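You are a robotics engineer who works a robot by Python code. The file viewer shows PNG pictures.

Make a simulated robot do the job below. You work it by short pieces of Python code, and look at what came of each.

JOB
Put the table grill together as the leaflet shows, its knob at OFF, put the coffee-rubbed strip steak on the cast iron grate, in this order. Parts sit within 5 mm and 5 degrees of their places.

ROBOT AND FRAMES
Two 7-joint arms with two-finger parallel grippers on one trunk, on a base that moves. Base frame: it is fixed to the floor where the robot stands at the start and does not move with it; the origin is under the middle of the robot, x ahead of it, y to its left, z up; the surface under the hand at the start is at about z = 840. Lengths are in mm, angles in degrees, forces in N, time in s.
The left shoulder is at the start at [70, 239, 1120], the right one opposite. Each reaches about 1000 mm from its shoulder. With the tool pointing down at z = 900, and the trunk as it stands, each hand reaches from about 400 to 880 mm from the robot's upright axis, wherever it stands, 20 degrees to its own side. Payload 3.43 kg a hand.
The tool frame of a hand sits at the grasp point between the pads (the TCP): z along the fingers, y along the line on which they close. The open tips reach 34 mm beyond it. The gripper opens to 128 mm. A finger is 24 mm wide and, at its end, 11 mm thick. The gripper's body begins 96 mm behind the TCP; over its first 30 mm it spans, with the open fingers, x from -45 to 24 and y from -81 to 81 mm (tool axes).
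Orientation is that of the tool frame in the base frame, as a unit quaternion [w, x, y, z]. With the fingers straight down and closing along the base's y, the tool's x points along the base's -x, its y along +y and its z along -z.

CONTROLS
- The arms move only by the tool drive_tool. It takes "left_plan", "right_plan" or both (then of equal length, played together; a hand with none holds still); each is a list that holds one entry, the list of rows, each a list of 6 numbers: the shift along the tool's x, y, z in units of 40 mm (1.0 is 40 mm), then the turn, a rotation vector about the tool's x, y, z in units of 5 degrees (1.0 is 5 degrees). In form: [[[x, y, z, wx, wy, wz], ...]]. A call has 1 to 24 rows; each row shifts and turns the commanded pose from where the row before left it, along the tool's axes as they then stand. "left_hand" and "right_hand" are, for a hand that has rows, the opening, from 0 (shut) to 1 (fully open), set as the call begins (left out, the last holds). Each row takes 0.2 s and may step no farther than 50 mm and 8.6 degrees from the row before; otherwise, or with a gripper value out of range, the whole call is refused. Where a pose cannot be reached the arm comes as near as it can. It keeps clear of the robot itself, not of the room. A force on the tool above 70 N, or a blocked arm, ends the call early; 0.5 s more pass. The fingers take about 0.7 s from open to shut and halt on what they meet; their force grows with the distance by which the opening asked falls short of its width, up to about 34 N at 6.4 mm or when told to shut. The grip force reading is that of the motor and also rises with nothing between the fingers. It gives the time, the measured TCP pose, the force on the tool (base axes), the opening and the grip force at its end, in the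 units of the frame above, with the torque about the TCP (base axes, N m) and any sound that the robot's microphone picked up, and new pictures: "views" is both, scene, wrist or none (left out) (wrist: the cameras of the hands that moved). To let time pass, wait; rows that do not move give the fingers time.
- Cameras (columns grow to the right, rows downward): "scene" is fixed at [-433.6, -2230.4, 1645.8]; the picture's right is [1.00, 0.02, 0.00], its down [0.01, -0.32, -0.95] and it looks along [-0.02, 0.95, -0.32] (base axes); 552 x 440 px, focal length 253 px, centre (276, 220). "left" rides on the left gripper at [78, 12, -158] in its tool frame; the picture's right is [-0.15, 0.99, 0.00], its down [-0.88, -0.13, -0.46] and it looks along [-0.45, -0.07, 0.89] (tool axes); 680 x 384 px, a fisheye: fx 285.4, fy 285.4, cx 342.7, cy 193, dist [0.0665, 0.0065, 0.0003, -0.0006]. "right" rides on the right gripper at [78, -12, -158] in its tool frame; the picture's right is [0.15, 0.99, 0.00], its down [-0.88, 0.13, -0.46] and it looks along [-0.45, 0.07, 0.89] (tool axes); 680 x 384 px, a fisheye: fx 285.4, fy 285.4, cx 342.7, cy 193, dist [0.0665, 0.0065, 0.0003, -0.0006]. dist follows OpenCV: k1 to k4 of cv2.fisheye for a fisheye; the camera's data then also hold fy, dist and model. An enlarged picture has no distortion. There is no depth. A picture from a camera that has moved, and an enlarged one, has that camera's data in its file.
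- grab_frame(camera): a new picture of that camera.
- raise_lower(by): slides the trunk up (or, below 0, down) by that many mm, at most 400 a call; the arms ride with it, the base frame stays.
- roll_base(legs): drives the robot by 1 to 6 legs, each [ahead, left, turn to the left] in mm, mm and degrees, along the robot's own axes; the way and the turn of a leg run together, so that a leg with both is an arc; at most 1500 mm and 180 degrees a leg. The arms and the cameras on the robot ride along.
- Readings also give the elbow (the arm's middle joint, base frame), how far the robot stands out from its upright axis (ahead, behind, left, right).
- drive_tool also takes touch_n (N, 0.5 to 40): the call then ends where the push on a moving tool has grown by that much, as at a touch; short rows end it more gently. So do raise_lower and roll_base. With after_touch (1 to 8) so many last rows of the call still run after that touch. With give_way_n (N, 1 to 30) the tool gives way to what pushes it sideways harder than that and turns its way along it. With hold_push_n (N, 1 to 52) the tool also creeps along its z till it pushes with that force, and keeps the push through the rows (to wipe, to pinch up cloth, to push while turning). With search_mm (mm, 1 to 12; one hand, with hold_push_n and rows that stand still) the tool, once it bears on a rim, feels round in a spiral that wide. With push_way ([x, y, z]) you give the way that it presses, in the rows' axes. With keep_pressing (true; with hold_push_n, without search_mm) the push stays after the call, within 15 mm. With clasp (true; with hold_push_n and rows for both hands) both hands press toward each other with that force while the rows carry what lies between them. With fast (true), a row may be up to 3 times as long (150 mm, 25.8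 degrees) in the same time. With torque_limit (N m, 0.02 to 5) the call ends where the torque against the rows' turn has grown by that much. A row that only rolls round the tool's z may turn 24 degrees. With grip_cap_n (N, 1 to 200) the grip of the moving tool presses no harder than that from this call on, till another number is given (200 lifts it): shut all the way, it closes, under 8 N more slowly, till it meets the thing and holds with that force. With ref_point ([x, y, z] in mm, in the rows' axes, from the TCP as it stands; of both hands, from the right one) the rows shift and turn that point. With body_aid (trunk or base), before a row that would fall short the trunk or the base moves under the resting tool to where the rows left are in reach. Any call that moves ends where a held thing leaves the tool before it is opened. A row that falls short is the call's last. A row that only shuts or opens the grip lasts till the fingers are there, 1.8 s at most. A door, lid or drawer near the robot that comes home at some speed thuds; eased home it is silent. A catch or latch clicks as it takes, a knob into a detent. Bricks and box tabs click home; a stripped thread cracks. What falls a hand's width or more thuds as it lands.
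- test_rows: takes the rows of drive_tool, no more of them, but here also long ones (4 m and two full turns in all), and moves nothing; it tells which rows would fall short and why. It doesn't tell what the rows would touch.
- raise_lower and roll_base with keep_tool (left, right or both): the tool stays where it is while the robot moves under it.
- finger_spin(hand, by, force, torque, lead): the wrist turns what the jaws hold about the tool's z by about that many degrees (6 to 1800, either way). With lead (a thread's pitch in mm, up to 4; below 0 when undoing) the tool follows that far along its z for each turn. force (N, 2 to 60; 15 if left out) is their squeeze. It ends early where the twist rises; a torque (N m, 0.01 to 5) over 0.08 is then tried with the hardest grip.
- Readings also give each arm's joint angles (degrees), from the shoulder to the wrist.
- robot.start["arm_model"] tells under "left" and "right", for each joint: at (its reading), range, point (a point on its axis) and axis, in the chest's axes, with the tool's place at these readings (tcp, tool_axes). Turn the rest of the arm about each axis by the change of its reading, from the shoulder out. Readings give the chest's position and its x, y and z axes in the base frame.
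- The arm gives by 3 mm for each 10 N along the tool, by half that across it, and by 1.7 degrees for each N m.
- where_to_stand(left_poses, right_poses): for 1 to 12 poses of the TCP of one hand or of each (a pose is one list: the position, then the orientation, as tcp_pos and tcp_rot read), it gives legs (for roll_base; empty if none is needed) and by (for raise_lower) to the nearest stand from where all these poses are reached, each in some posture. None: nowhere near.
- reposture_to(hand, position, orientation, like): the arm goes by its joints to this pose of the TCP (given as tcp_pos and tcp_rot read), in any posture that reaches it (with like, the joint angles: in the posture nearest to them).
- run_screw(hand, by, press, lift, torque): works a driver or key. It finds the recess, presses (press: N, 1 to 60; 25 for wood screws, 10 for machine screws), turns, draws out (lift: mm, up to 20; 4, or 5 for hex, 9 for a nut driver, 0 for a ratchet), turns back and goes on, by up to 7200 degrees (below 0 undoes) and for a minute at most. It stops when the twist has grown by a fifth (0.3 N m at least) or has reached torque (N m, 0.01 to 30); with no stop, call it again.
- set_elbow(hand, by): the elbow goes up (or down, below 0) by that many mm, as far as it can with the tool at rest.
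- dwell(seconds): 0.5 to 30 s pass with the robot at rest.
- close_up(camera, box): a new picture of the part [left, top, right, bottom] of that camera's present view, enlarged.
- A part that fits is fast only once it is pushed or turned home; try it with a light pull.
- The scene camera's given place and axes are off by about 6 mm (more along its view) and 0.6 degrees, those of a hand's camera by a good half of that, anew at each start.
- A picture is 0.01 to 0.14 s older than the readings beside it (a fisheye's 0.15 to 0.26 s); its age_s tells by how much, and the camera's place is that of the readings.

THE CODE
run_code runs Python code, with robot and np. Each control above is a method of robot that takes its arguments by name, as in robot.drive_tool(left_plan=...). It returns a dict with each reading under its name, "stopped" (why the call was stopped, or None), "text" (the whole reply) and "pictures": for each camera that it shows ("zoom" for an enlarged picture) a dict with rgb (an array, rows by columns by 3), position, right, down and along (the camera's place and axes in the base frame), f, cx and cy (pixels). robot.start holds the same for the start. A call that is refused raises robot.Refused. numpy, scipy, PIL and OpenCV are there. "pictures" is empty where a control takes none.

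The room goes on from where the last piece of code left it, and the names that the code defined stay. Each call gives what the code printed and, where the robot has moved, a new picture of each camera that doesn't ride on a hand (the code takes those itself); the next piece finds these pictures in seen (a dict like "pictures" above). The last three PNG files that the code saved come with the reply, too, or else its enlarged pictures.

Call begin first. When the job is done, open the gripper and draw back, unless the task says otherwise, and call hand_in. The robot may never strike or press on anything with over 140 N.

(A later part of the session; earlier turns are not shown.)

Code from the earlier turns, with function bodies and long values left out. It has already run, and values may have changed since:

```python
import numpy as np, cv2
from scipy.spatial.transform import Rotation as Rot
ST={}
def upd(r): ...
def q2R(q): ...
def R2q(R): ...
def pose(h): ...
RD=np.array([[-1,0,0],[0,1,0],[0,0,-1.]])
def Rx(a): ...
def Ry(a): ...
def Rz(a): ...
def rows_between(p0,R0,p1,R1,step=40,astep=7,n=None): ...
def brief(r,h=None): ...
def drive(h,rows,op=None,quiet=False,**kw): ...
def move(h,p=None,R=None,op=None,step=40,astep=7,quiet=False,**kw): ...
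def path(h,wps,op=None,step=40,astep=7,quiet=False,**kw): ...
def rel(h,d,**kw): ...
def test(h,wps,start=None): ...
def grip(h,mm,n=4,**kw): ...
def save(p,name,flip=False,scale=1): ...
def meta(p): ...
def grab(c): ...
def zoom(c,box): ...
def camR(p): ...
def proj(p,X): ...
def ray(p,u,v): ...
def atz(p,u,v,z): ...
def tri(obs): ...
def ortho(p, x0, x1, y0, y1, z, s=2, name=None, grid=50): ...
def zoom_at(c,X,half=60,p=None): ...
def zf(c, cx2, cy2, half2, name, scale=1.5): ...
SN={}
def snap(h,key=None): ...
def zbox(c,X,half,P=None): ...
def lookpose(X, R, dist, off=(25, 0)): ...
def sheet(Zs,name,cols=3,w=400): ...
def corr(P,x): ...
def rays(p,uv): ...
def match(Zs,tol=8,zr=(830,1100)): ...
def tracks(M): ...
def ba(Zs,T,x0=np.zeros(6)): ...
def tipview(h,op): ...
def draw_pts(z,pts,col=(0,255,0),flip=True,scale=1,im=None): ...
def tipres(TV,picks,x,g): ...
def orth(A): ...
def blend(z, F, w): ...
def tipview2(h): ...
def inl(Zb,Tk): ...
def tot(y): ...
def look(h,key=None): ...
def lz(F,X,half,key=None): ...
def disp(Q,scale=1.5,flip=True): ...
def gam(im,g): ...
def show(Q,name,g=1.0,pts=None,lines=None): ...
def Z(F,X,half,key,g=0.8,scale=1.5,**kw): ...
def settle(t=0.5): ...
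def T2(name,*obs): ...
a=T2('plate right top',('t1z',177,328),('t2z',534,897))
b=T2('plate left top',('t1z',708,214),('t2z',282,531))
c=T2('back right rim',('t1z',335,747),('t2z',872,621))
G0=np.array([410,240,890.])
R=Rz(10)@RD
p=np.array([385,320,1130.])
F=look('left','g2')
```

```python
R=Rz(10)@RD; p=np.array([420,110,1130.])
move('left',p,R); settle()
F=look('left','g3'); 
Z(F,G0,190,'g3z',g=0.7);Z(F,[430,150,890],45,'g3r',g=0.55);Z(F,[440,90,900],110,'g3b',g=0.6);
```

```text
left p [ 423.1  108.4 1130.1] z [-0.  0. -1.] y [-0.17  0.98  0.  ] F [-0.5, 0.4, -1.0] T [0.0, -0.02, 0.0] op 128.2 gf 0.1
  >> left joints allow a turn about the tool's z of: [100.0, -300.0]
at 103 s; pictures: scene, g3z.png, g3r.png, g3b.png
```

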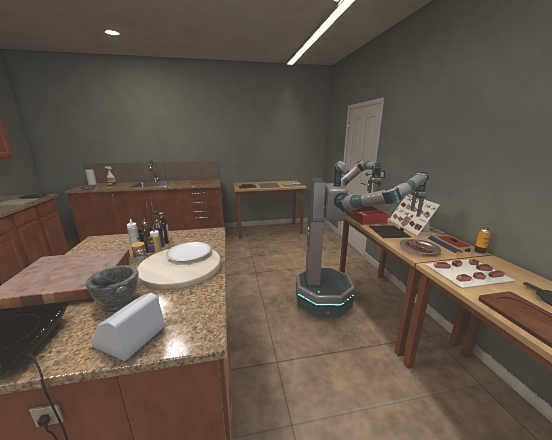

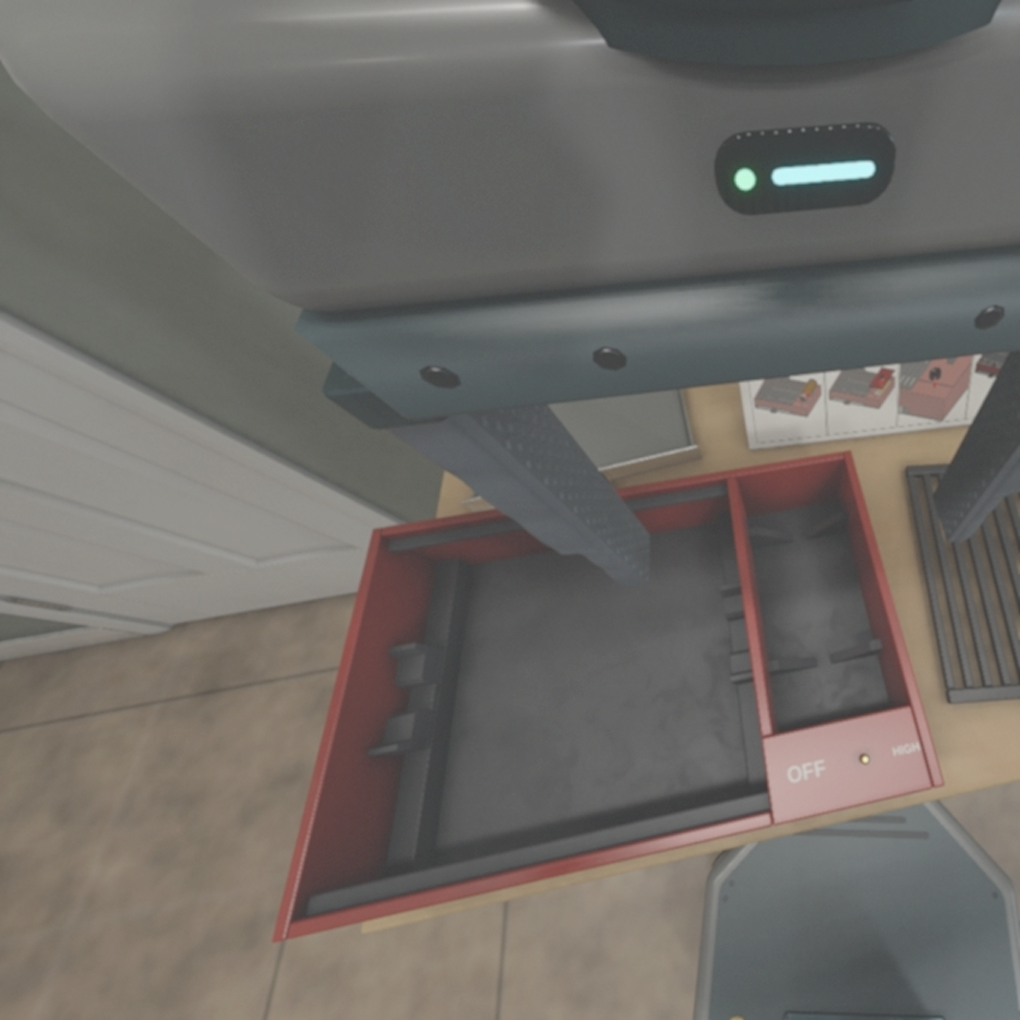

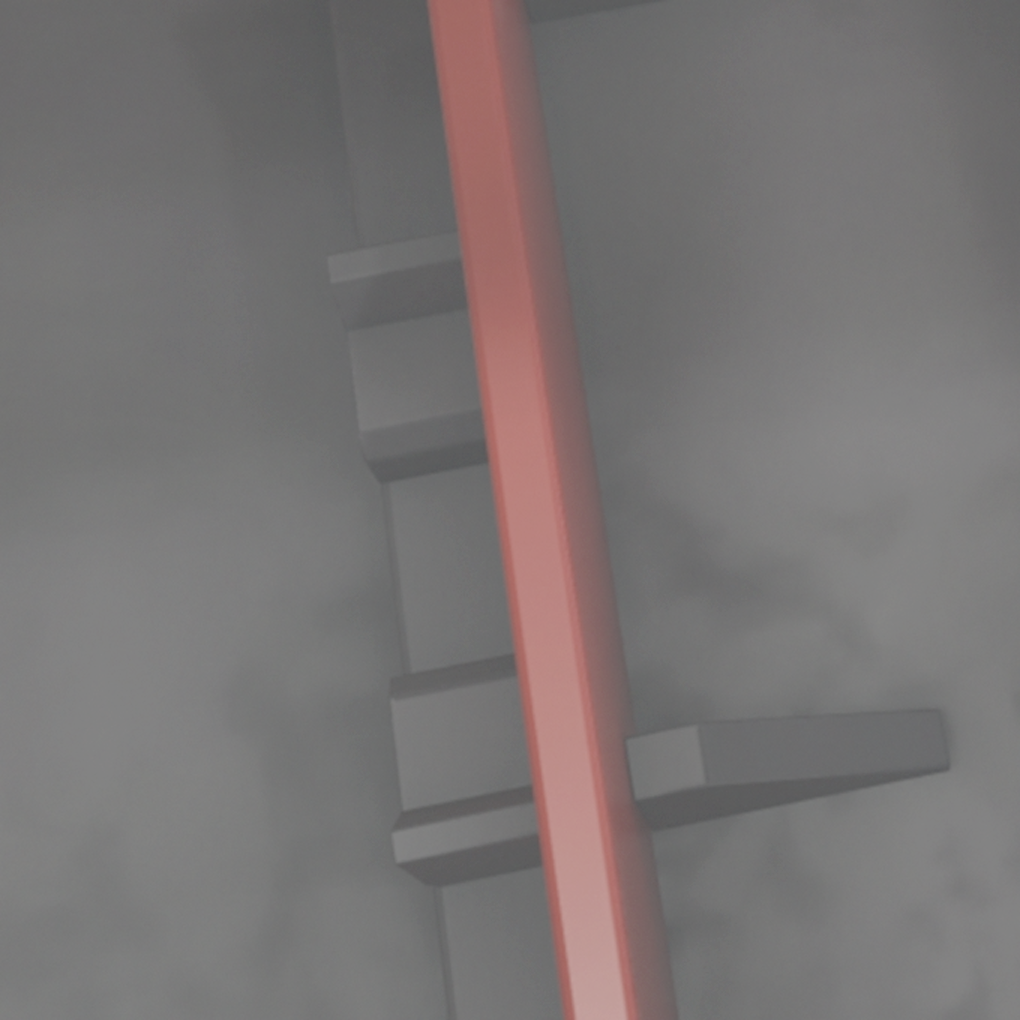

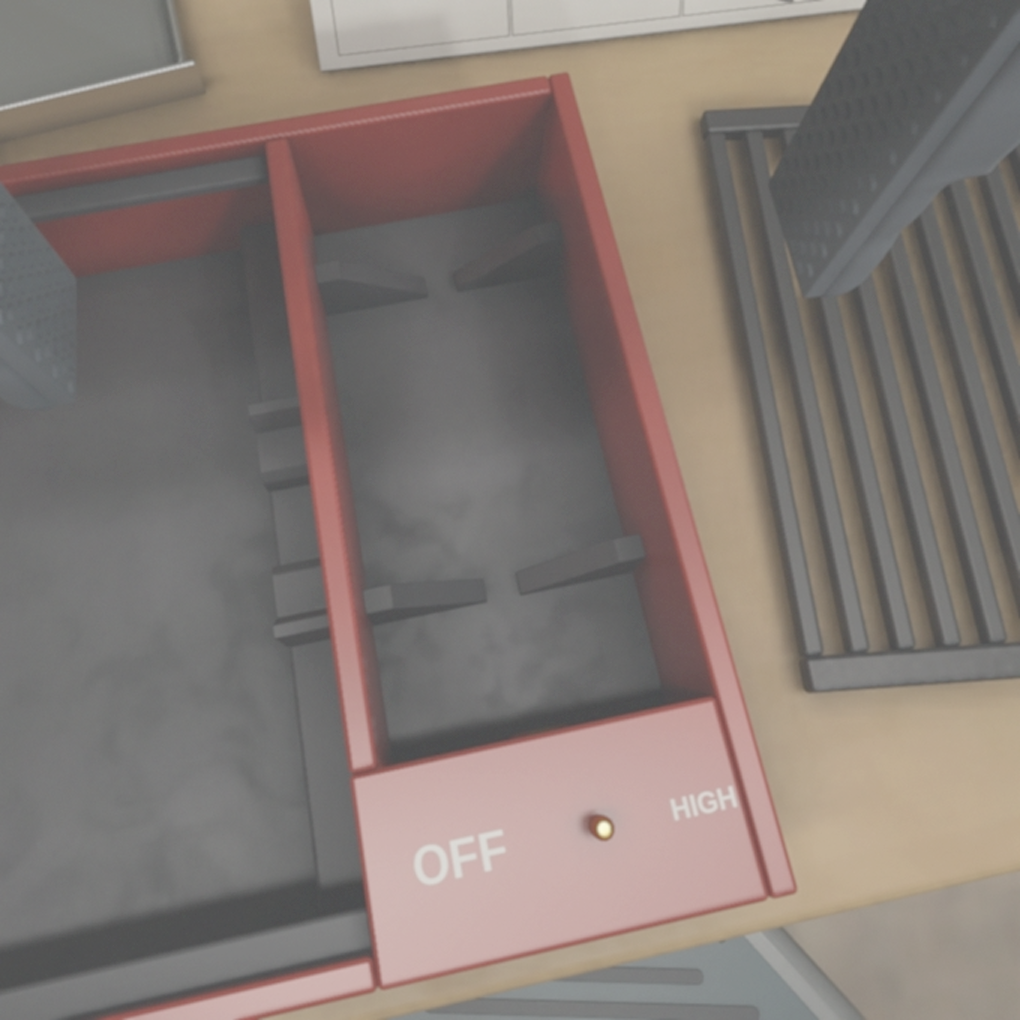

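```python
FLc=T2('front left',('g2z',163,915),('g3z',273,941))
FRc=T2('front right',('g2z',836,755),('g3z',943,784),('g3b',797,892))
BLc=T2('back left',('g2z',148,491),('g3z',373,529),('g1z',602,451))
BRc=T2('back right',('g2z',647,419),('g3z',850,451),('g3b',568,72))
for a,b in ((FRc,FLc),(BRc,BLc)): print(np.linalg.norm(b-a),np.degrees(np.arctan2(-(b-a)[0],(b-a)[1])))
for a,b in ((FRc,BRc),(FLc,BLc)): print(np.linalg.norm(b-a),np.degrees(np.arctan2((b-a)[1],(b-a)[0])))
```

```text
front left [232.6 403.9 934.9] [0.49, 0.49]
front right [317.8  11.7 935.3] [1.01, 0.79, 0.26]
back left [485.7 456.5 938.2] [0.35, 0.25, 0.26]
back right [564.   67.5 942.8] [6.5, 2.54, 3.97]
401.320586661772 12.252815683940536
396.83696473027294 11.385246260005584
252.5692839621831 12.77436370426643
258.4855040119323 11.752318823776076
at 103 s; pictures: none, as the robot has not moved
```

```python
BRc=atz(SN['g3b'],568,72,936); print(BRc, atz(SN['g3z'],850,451,936))
for a,b in ((FRc,FLc),(BRc,BLc)): print(np.linalg.norm(b-a),np.degrees(np.arctan2(-(b-a)[0],(b-a)[1])))
for a,b in ((FRc,BRc),(FLc,BLc)): print(np.linalg.norm(b-a),np.degrees(np.arctan2((b-a)[1],(b-a)[0])))
GY=12.1; GO=np.array([FLc[0],FLc[1],0.])
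def toG(X): return Rz(-GY)@(np.array(X,float)-GO)
def G(u,v,z): return GO+Rz(GY)@np.array([u,v,z],float)
def TG(name,*obs):
    X,e=tri([(SN[k],u,v) for k,u,v in obs]); print(name,np.round(toG(X),1),e); return X
def AG(name,k,u,v,z): print(name,np.round(toG(atz(SN[k],u,v,z)),1))
for c in (FLc,FRc,BLc,BRc): print(toG(c))
TG('L front ear top inner corner (back)',('g1l',217,428),('g2l',444,897))
TG('L back ear top inner corner (front)',('g1l',585,367),('g2l',402,343))
TG('L ledge front block notch-side top',('g1l',340,448),('g2l',449,727))
TG('L ledge back block notch-side top',('g1l',477,428),('g2l',431,523))
TG('L notch floor front',('g1l',366,497),('g2l',463,704))
TG('L notch floor back',('g1l',468,483),('g2l',455,572))
TG('L ledge front ear foot',('g1l',245,462),('g2l',461,876))
TG('R back ear top inner(front)',('g2r',324,309),('g3r',332,283))
TG('R front ear top inner(back)',('g2r',496,771),('g3r',393,832))
TG('R ledge back notch-side',('g2r',336,441),('g3r',360,433))
TG('R ledge front notch-side',('g2r',420,667),('g3r',391,699))
TG('R notch floor back',('g2r',313,492),('g3r',388,483))
TG('R ledge back ear foot',('g2r',307,354),('g3r',349,328))
TG('R ledge front ear foot',('g2r',454,762),('g3r',403,811))
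TG('stem top',('g2z',758,727),('g3b',604,829),('g1z',329,1017))
for n,u,v in [('panel back left',353,775),('panel back right',714,698),('divider back left',266,142),('divider back right',287,139),('bay back right inner',550,92),('div front right',375,766)]: AG(n,'g3b',u,v,936)
for n,u,v in [('inner FL',179,896),('inner BL',160,501)]: AG(n,'g2z',u,v,936)
TG('front ledge left end top inner',('g2z',182,872),('g3z',311,893))
TG('back ledge left end top inner',('g2z',165,512),('g3z',389,548))
```

```text
[573.05  67.06 936.  ] [571.28  67.22 936.  ]
401.320586661772 12.252815683940536
399.1566531604108 12.647851623108464
261.2084999600298 12.235567718775636
258.4855040119323 11.752318823776076
[  0.     0.   934.93]
[   1.07 -401.32  935.26]
[258.46  -1.57 938.16]
[ 262.28 -400.7   936.  ]
L front ear top inner corner (back) [ 95.4 -27.8 908.6] [0.22, 0.22]
L back ear top inner corner (front) [163.7 -28.2 909.4] [0.26, 0.26]
L ledge front block notch-side top [116.7 -27.8 897.2] [0.16, 0.16]
L ledge back block notch-side top [142.7 -27.5 896.2] [0.15, 0.15]
L notch floor front [120.8 -27.1 881. ] [1.01, 1.01]
L notch floor back [139.6 -26.9 879.2] [0.2, 0.2]
L ledge front ear foot [ 98.8 -27.8 897.6] [0.18, 0.18]
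R back ear top inner(front) [ 164.7 -269.2  908. ] [0.56, 0.56]
R front ear top inner(back) [  96.4 -269.2  907.5] [0.54, 0.54]
R ledge back notch-side [ 147.9 -269.1  895.7] [0.44, 0.44]
R ledge front notch-side [ 113.7 -269.3  895.6] [0.56, 0.56]
R notch floor back [ 144.8 -270.   878.7] [0.41, 0.41]
R ledge back ear foot [ 161.8 -269.3  896.4] [0.6, 0.6]
R ledge front ear foot [ 100.1 -269.2  895.5] [0.6, 0.6]
stem top [  25.6 -352.7  949.9] [1.18, 0.67, 1.11]
panel back left [  50.7 -290.   936. ]
panel back right [  50.6 -393.1  936. ]
divider back left [ 253.7 -288.9  936. ]
divider back right [ 253.5 -296.3  936. ]
bay back right inner [ 255.1 -392.3  936. ]
div front right [  51.7 -296.3  936. ]
inner FL [  6.3  -9.3 936. ]
inner BL [249.2  -9.6 936. ]
front ledge left end top inner [ 17.5  -9.6 928.5] [1.49, 1.49]
back ledge left end top inner [242.7 -11.3 930.5] [0.4, 0.4]
at 103 s; pictures: none, as the robot has not moved
```

```python
EST={}
def meas(h):
    F=snap(h); return blend(F,F,0.5)['tcp']
def est(h):
    if EST.get(h) is None: EST[h]=meas(h)
    return EST[h]
def fuse(h,p,R,g=0.5):
    pm,Rm=meas(h); dp=pm-p; dr=Rot.from_matrix(Rm@R.T).as_rotvec()
    if np.linalg.norm(dp)>3.5 or np.degrees(np.linalg.norm(dr))>0.8: g=1
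    EST[h]=(p+g*dp,Rot.from_rotvec(g*dr).as_matrix()@R); return dp,np.degrees(dr)
def rep(h,r=None,tag=''):
    p,R=est(h)
    print(tag,h,'p',np.round(p,1),'G',np.round(toG(p),1),'F',ST[h+'_wrist_force'],'T',ST[h+'_wrist_torque'],'op',ST[h+'_opening'],'gf',ST[h+'_grip_force'])
    if r is not None:
        if r.get('stopped'): print('   STOPPED:',r['stopped'])
        for line in r['text'].split('\n'):
            k=line.split(':')[0]
            if not (k.startswith('left_') or k.startswith('right_') or 'joints allow' in k or k in ('time','trunk travel left (down, up)','robot x, y, heading','stands out','chest position','chest axes')):
                if line.strip(): print('   >>',line)
def go(h,wps,op=None,step=40,astep=7,fix=0,quiet=False,**kw):
    if not isinstance(wps,list): wps=[wps]
    p0,R0=est(h); rows=[]
    for p,R in wps:
        p=p0 if p is None else np.array(p,float); R=R0 if R is None else R
        rows+=rows_between(p0,R0,p,R,step,astep); p0,R0=p,R
    for i in range(0,len(rows),24):
        a={h+'_plan':[rows[i:i+24]]}
        if op is not None: a[h+'_hand']=float(np.clip(op/128.,0,1))
        a.update(kw); r=upd(robot.drive_tool(**a))
        if r['stopped']: break
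    if r['stopped']:
        EST[h]=None; rep(h,r); return r
    dp,dr=fuse(h,p0,R0)
    if np.linalg.norm(dp)>5 or np.linalg.norm(dr)>1.5: print('   off by',dp,dr)
    if fix and (np.linalg.norm(EST[h][0]-p0)>0.7 or np.degrees(Rot.from_matrix(EST[h][1]@R0.T).magnitude())>0.15) and np.linalg.norm(dp)<10:
        return go(h,(p0,R0),op=op,fix=fix-1,quiet=quiet)
    if not quiet: rep(h,r)
    return r
def gor(h,d,**kw):
    p,R=est(h); return go(h,(p+np.array(d,float),R),**kw)
def gog(h,d,**kw): return gor(h,Rz(GY)@np.array(d,float),**kw)
def jaw(h,mm,n=5,**kw):
    a={h+'_plan':[[[0]*6]*n],h+'_hand':float(np.clip(mm/128.,0,1))}; a.update(kw)
    r=upd(robot.drive_tool(**a)); p,R=est(h); fuse(h,p,R,0.3); rep(h,r,'jaw'); return r
# tray
TYaw=17.5
hc=np.mean([[575.52,360.72],[549.77,352.57],[561.89,315.19],[587.25,323.27]],0); print(hc)
Rtray=Rz(TYaw)@RD
spot=np.r_[hc,0]+Rz(TYaw)@np.array([-8,70,0])
EST={}
go('left',[([480,330,1100],Rtray),(spot+[0,0,1000],Rtray)],op=10,fix=1)
F=look('left'); show(disp(F,2),'l.png',pts=[spot+[0,0,840],np.r_[hc,860]])
```

```text
[568.61 337.94]
   off by [-4.35  3.07  0.18] [-0.02  0.09 -0.01]
 left p [540.  402.1 999.7] G [300.2 -66.2 999.7] F [0.3, -0.1, 0.1] T [-0.01, 0.0, 0.02] op 10.1 gf 0.0
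at 107 s; pictures: scene, l.png
```

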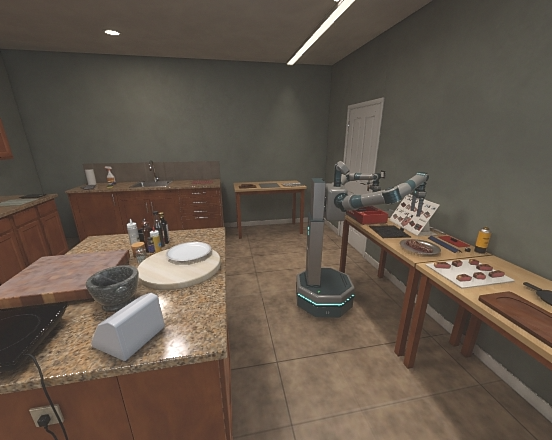

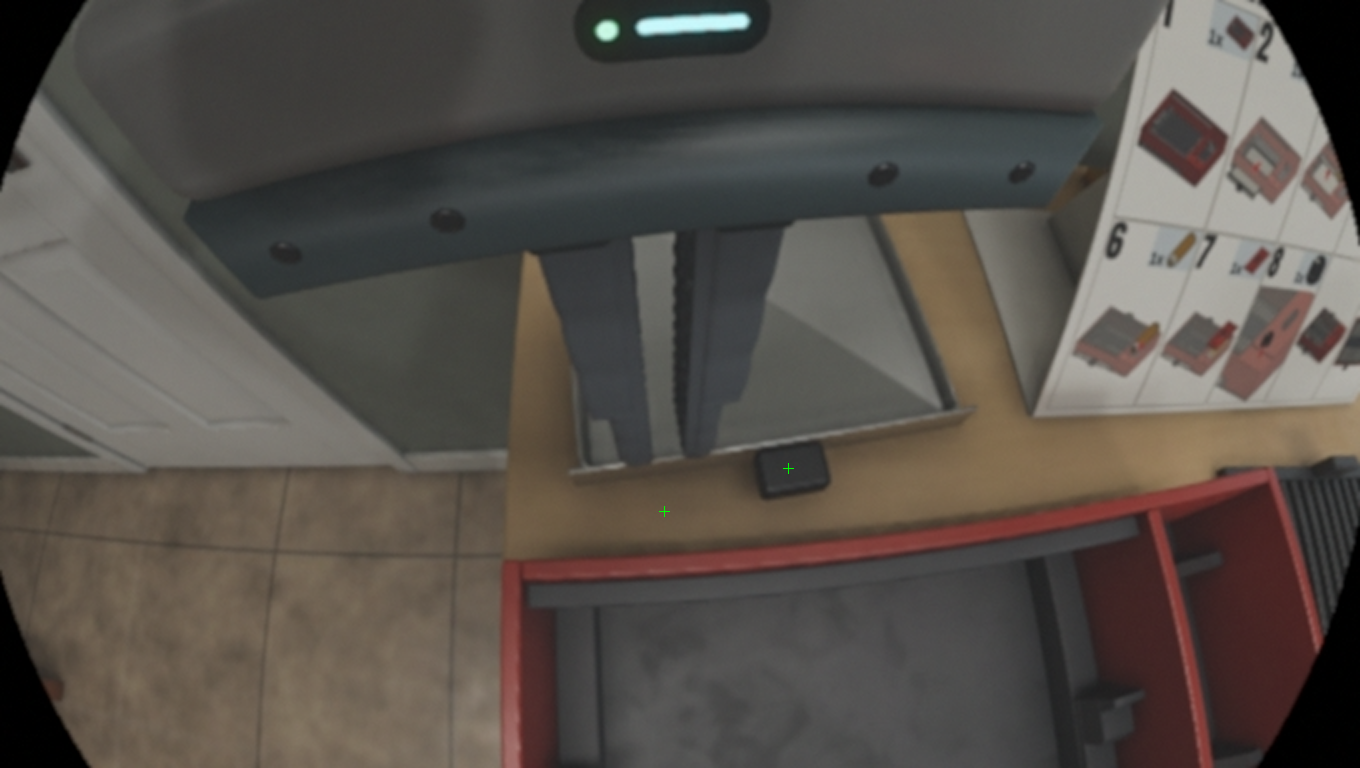

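```python
go('left',(spot+[0,0,884],Rtray),step=30,fix=1)
go('left',(spot+[0,0,868],Rtray),step=2,touch_n=3)
print(ST['robot x, y, heading'])
gor('left',[0,0,60])
```

```text
left p [540.9 402.5 884.1] G [301.1 -66.  884.1] F [0.1, 0.2, -0.1] T [-0.02, 0.01, 0.03] op 10.1 gf 0.2
 left p [541.6 402.  874.6] G [301.7 -66.6 874.6] F [0.5, 0.4, -0.2] T [0.0, -0.02, 0.02] op 10.1 gf 0.1
   STOPPED: stopped in row 8 (left hand): the force on the tool changed by as much as was asked; the commanded pose now lies on the row's line, as far along as the tool got
   >> stopped in row 8 (left hand): the force on the tool changed by as much as was asked; the commanded pose now lies on the row's line, as far along as the tool got
[1.2, 2.7, -0.2]
 left p [540.9 401.3 934.6] G [300.9 -67.2 934.6] F [0.4, -0.2, -0.3] T [0.01, 0.0, 0.02] op 10.1 gf 0.1
at 112 s; pictures: scene
```

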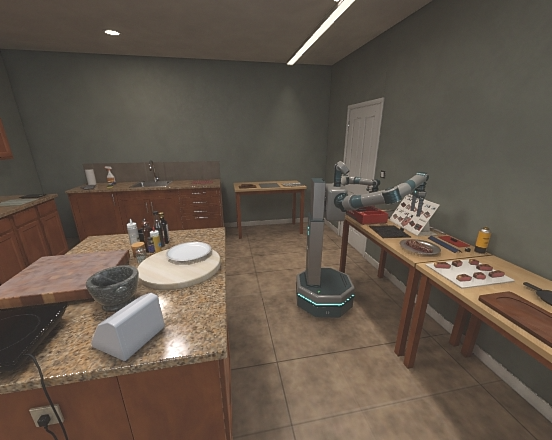

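```python
H0=np.r_[hc,0]
go('left',(H0+[0,0,915],Rtray),op=60,fix=2)
F=look('left'); z=Z(F,np.r_[hc,865],70,'th3',pts=[np.r_[hc,861]]+[H0+Rz(TYaw)@np.array([a,b,861]) for a in (-14,14) for b in (-20,20)])
```

```text
left p [568.1 338.2 914.8] G [ 314.2 -134.5  914.8] F [0.2, 0.2, -0.2] T [-0.05, 0.03, 0.01] op 59.7 gf 0.0
at 113 s; pictures: scene, th3.png
```

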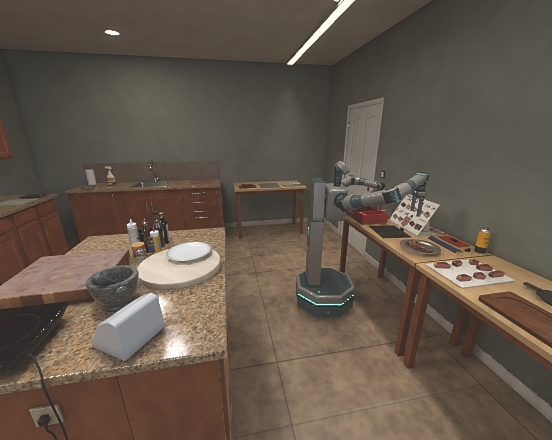

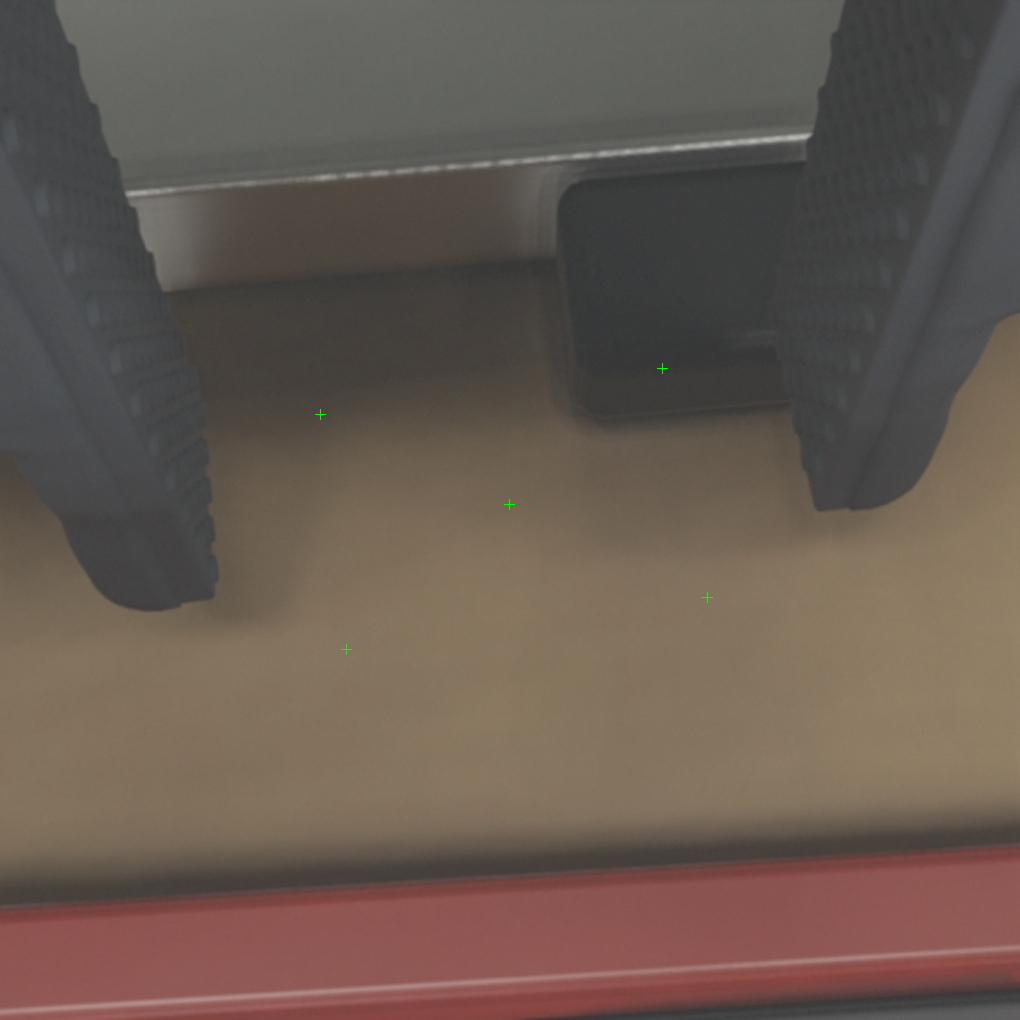

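```python
r=settle(1.0); brief(r,'left')
F=look('left'); pts=[np.r_[hc,861]]+[H0+Rz(TYaw)@np.array([a,b,861]) for a in (-14,14) for b in (-20,20)]
show(disp(F,2),'l.png',pts=pts)
z=Z(F,np.r_[hc,865],70,'th3',pts=pts)
```

```text
left p [566.8 338.1 914.2] z [ 0. -0. -1.] y [-0.3   0.95 -0.  ] F [0.2, 0.4, 0.0] T [0.01, 0.03, 0.0] op 59.7 gf 0.1
at 114 s; pictures: scene, l.png, th3.png
```

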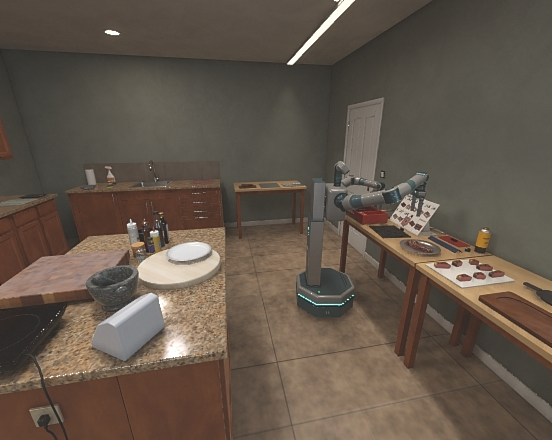

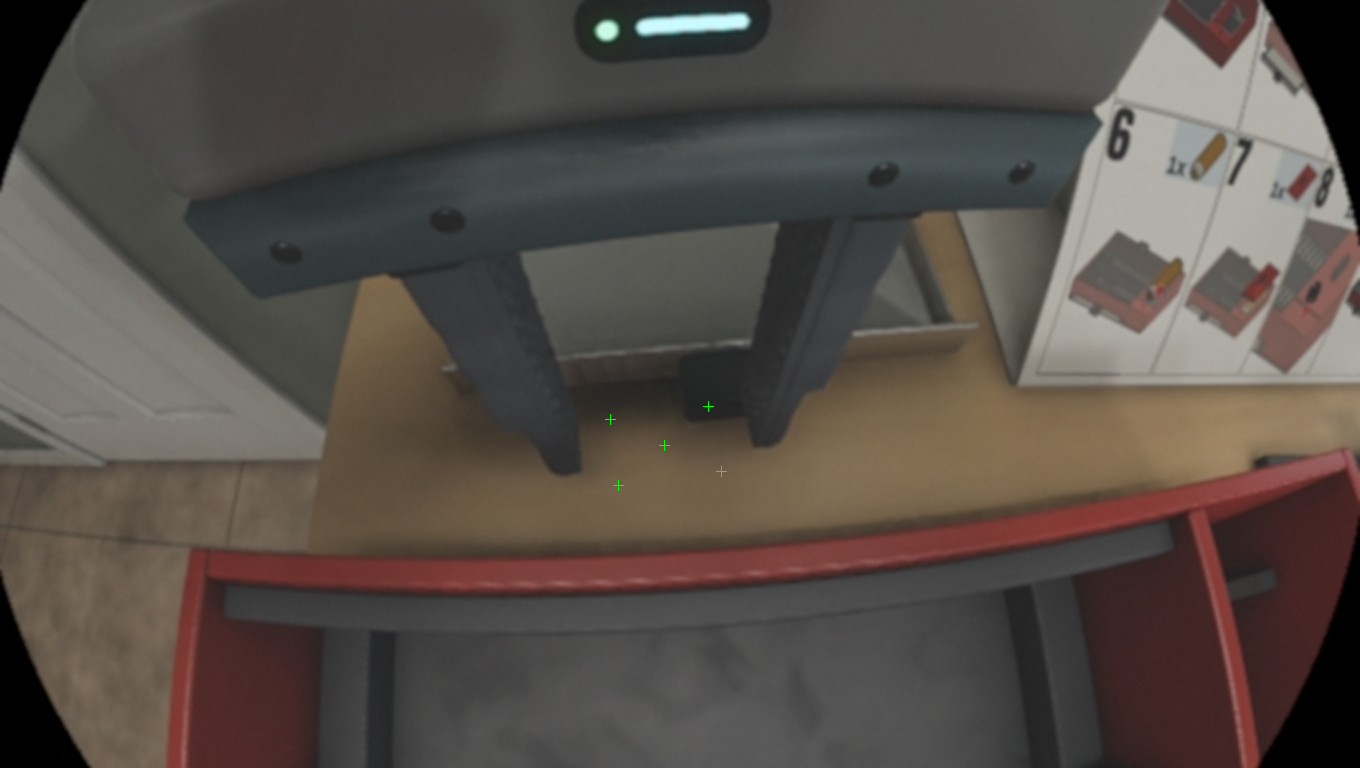

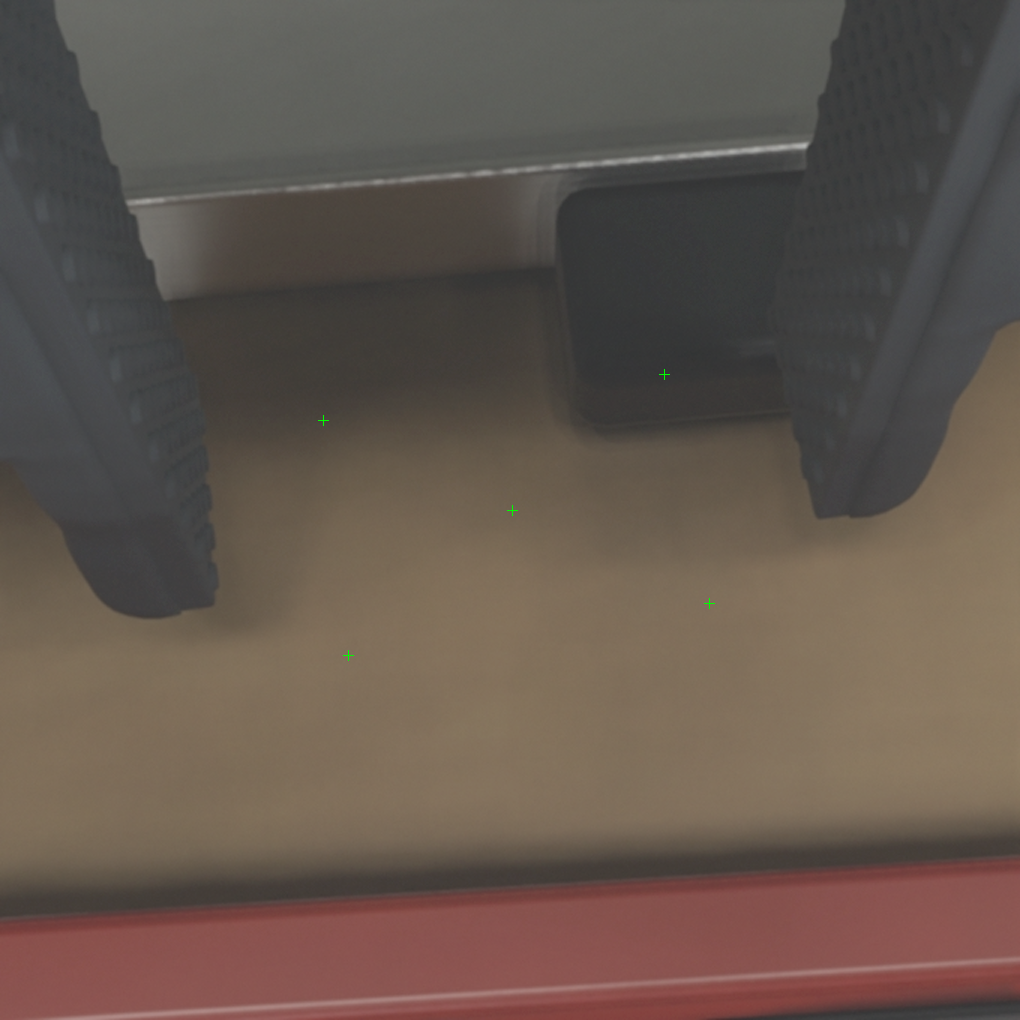

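```python
def bodylines():
    return [[G(0,0,936),G(260,0,936),G(260,-401,936),G(0,-401,936),G(0,0,936)],[G(7,-8.5,936),G(253,-8.5,936),G(253,-288.5,936),G(7,-288.5,936),G(7,-8.5,936)]]
D=disp(F,2)
show(D,'l.png',lines=bodylines()+[[[619.4,227.1,862],[546.7,459.5,862]]],pts=[atz(SN['t1z'],78,335,843)])
print(atz(D,443,370,862),atz(D,977,325,862))
z=zoom('scene',[330,185,422,258]);save(z,'b.png',scale=2)
```

```text
[585.86 438.22 862.  ] [648.59 201.51 862.  ]
at 114 s; pictures: l.png, b.png
```

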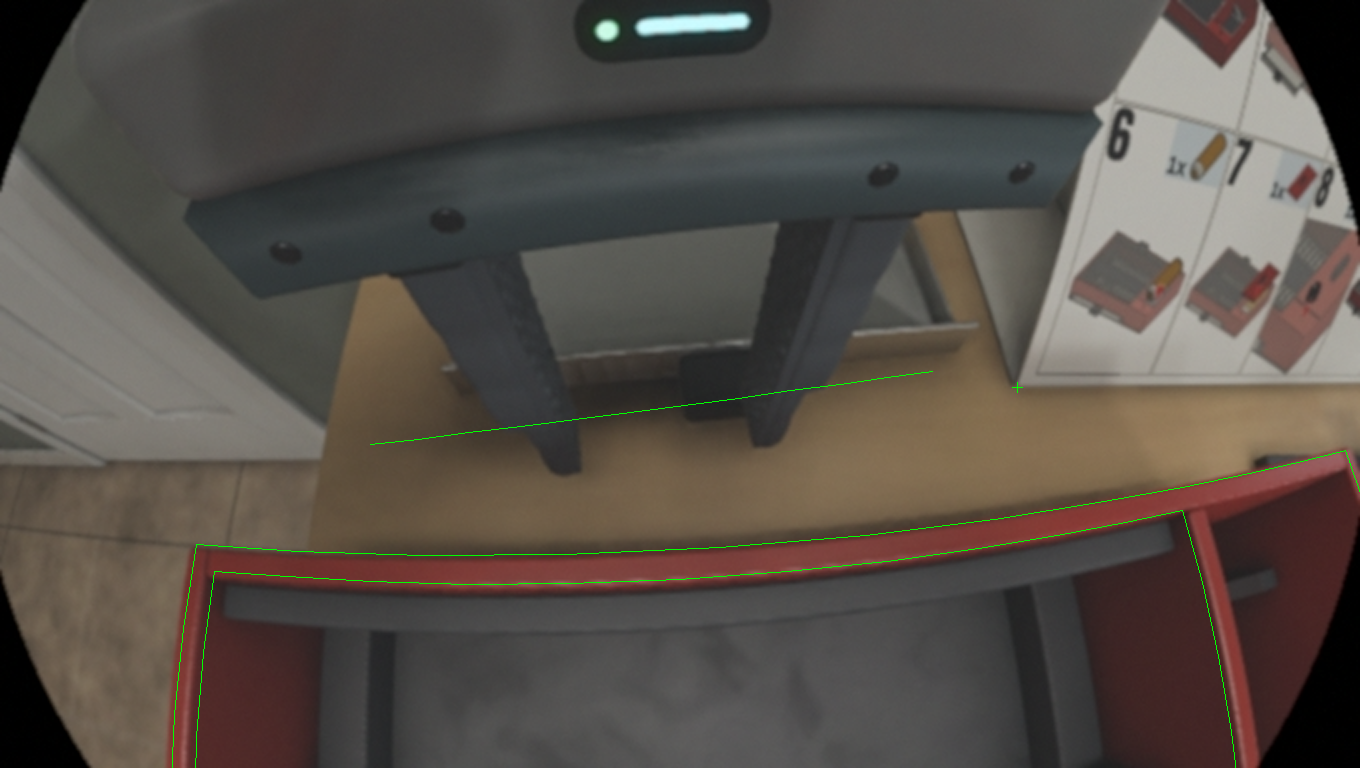

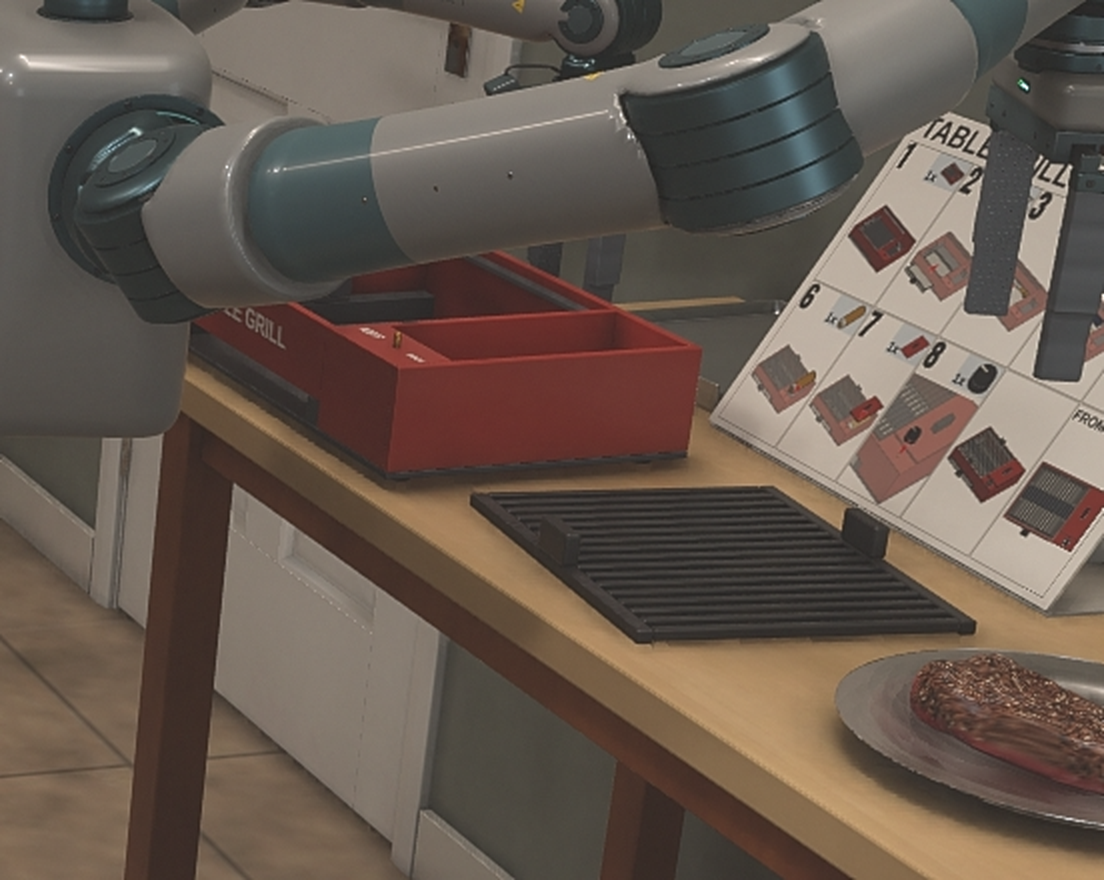

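```python
go('left',([640,330,1060],Rz(15)@RD),op=128,step=25); settle()
F=look('left'); Z(F,[700,350,850],170,'t4z'); Z(F,[603,315,855],45,'t4h');
```

```text
left p [ 639.3  330.1 1059.3] G [ 382.2 -157.4 1059.3] F [-0.1, -0.3, -0.3] T [-0.04, -0.02, 0.0] op 127.9 gf 0.1
at 117 s; pictures: scene, t4z.png, t4h.png
```

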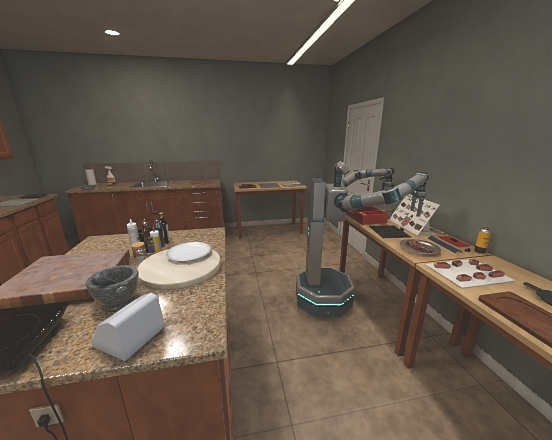

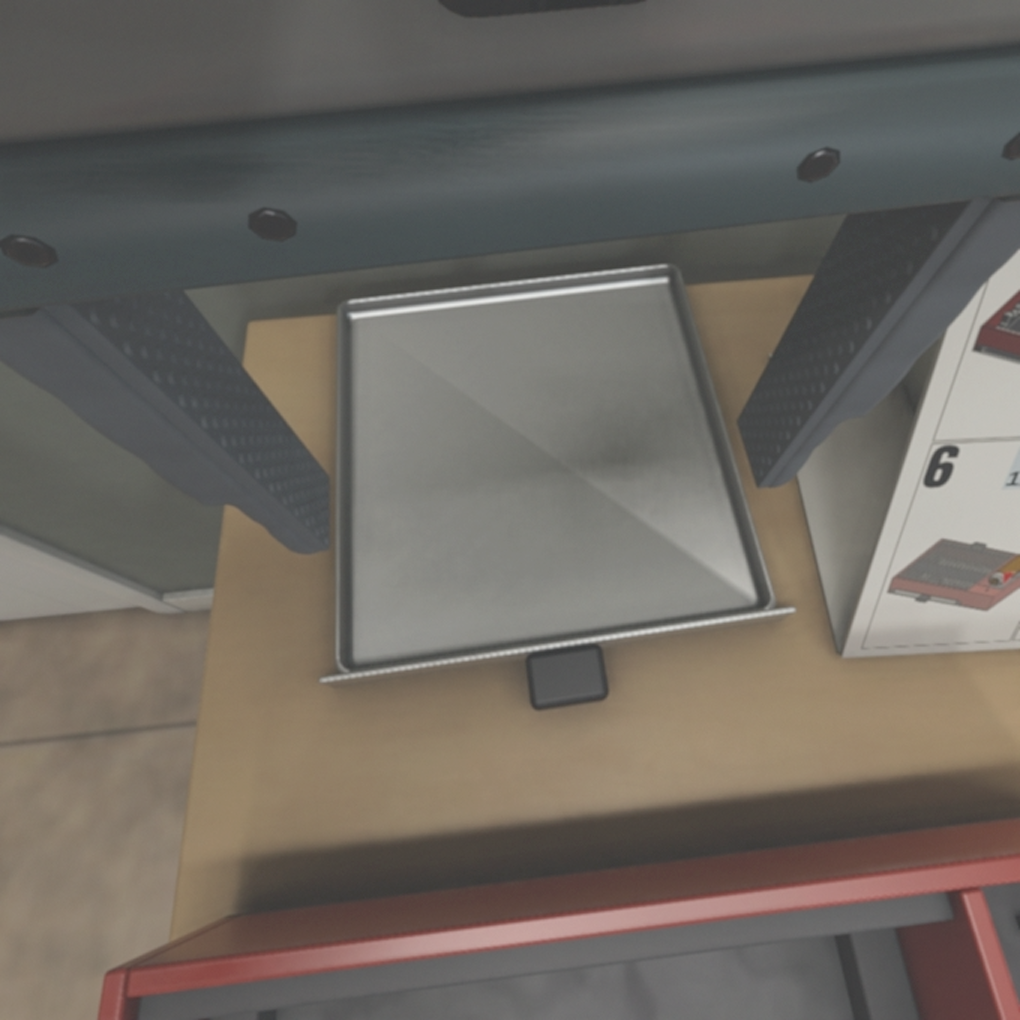

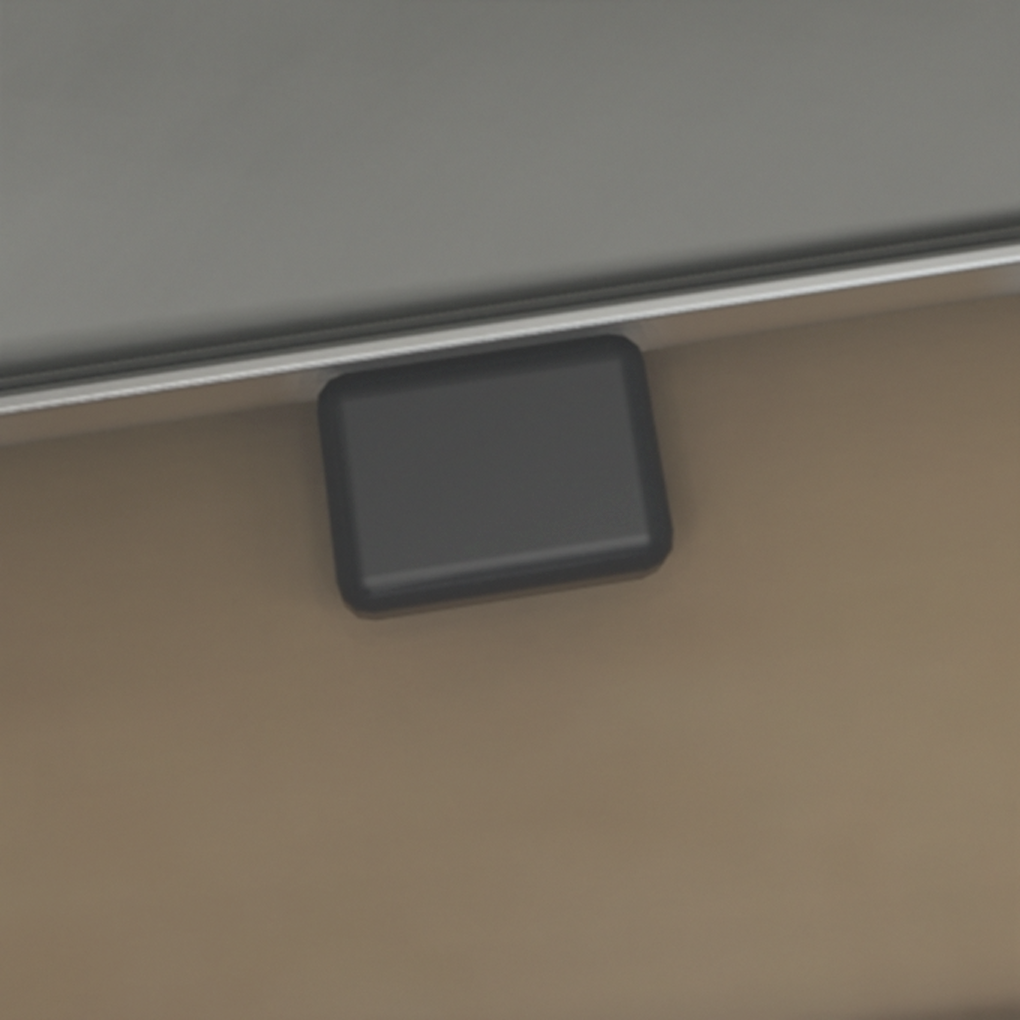

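```python
D=SN['t4z']; a=atz(D,794,610,862); b=atz(D,321,680,862); print(a,b,np.linalg.norm(a-b))
TYaw=np.degrees(np.arctan2(-(b-a)[0],(b-a)[1])); print(TYaw)
c4=[atz(SN['t4h'],u,v,860) for u,v in [(341,403),(621,360),(652,541),(365,588)]]; hc=np.mean(c4,0)[:2]; print(c4,hc)
print('to plate',Rz(-TYaw)@((a+b)/2-np.r_[hc,862]))
for u,v in [(340,302),(678,264),(338,668),(775,603)]: print(Rz(-TYaw)@(atz(D,u,v,852)-np.r_[hc,0]))
Rtray=Rz(TYaw)@RD; H0=np.r_[hc,0]
go('left',(H0+[0,0,915],Rtray),op=62,step=20,fix=2); settle()
F=look('left'); pts=[np.r_[hc,860]]+c4
z=Z(F,np.r_[hc,865],70,'th3',pts=pts)
```

```text
[647.16 201.55 862.  ] [586.66 437.12 862.  ] 243.2208940075771
14.402244486438988
[array([608.14, 335.17, 860.  ]), array([616.7 , 302.41, 860.  ]), array([596.92, 297.15, 860.  ]), array([588.2 , 329.82, 860.  ])] [602.49 316.14]
to plate [14.76 -0.49  0.  ]
[256.48 115.45 852.  ]
[ 256.63 -117.33  852.  ]
[ 20.91 115.64 852.  ]
[  21.29 -116.88  852.  ]
 left p [603.2 315.7 915.3] G [ 343.8 -163.9  915.3] F [0.8, 0.7, -1.0] T [-0.02, 0.0, 0.04] op 61.9 gf 0.0
at 120 s; pictures: scene, th3.png
```

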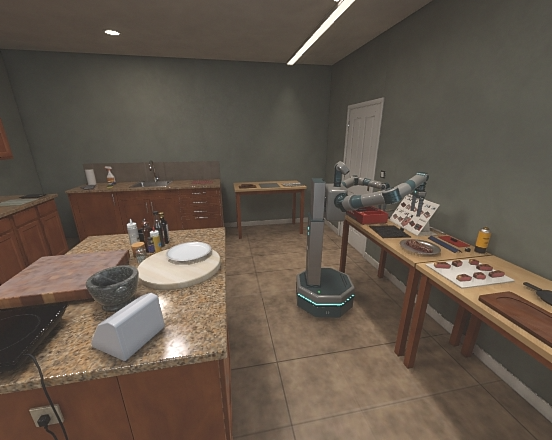

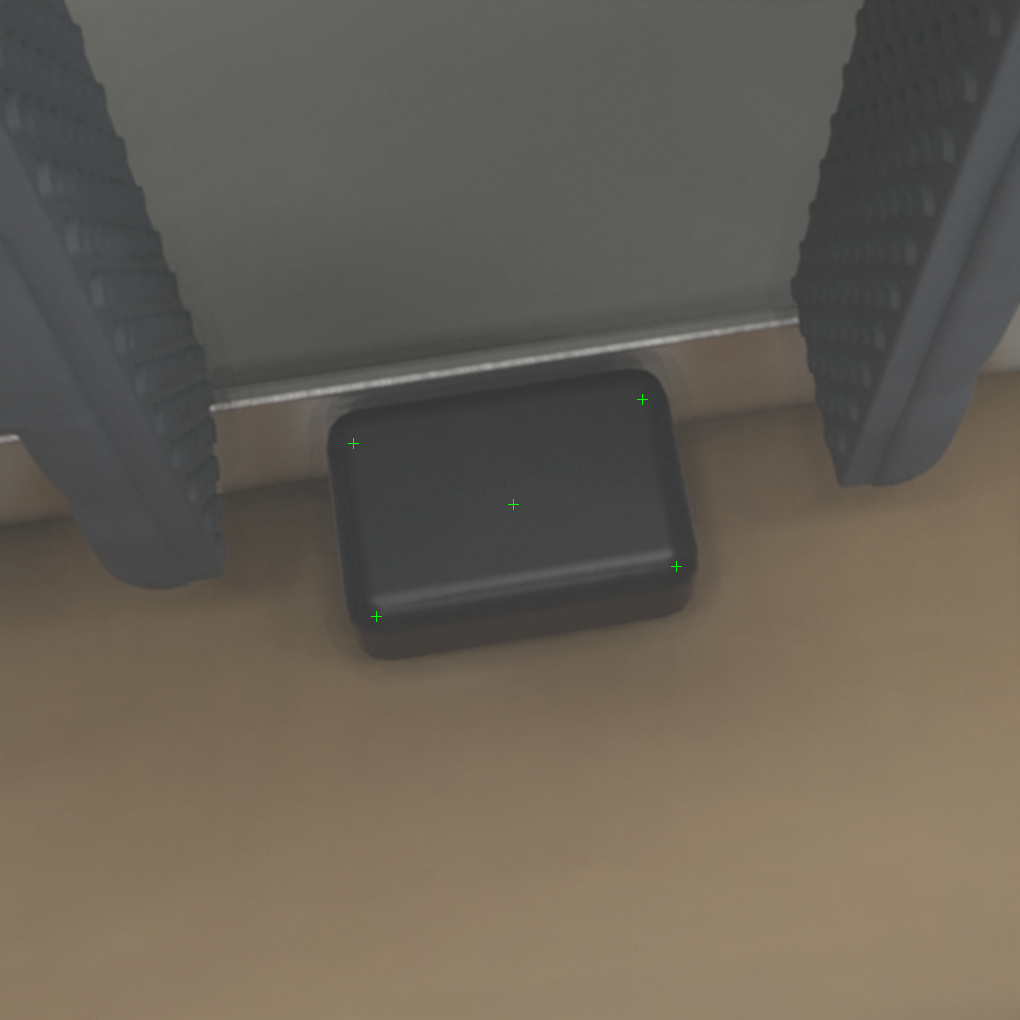

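```python
r=go('left',(H0+[0,0,876.5],Rtray),step=5,touch_n=4)
if not r['stopped']:
    jaw('left',0,n=6)
    pg,Rg=est('left')
    gor('left',[0,0,20],step=4); r=settle(1.0); rep('left',r)
    F=look('left'); show(disp(F,2),'l.png')
```

```text
left p [602.1 315.9 877.3] G [ 342.9 -163.5  877.3] F [-0.2, -0.5, 0.3] T [0.03, 0.0, 0.03] op 61.9 gf 0.0
jaw left p [601.8 316.3 877.4] G [ 342.6 -163.   877.4] F [-0.3, -0.2, -0.4] T [0.01, -0.02, 0.07] op 39.6 gf 33.6
 left p [601.5 316.1 897. ] G [ 342.3 -163.1  897. ] F [0.2, 0.9, -2.3] T [-0.09, 0.27, 0.02] op 39.6 gf 34.5
 left p [601.5 316.1 897. ] G [ 342.3 -163.1  897. ] F [0.9, 0.5, -2.6] T [-0.07, 0.28, -0.02] op 39.6 gf 33.7
at 126 s; pictures: scene, l.png
```

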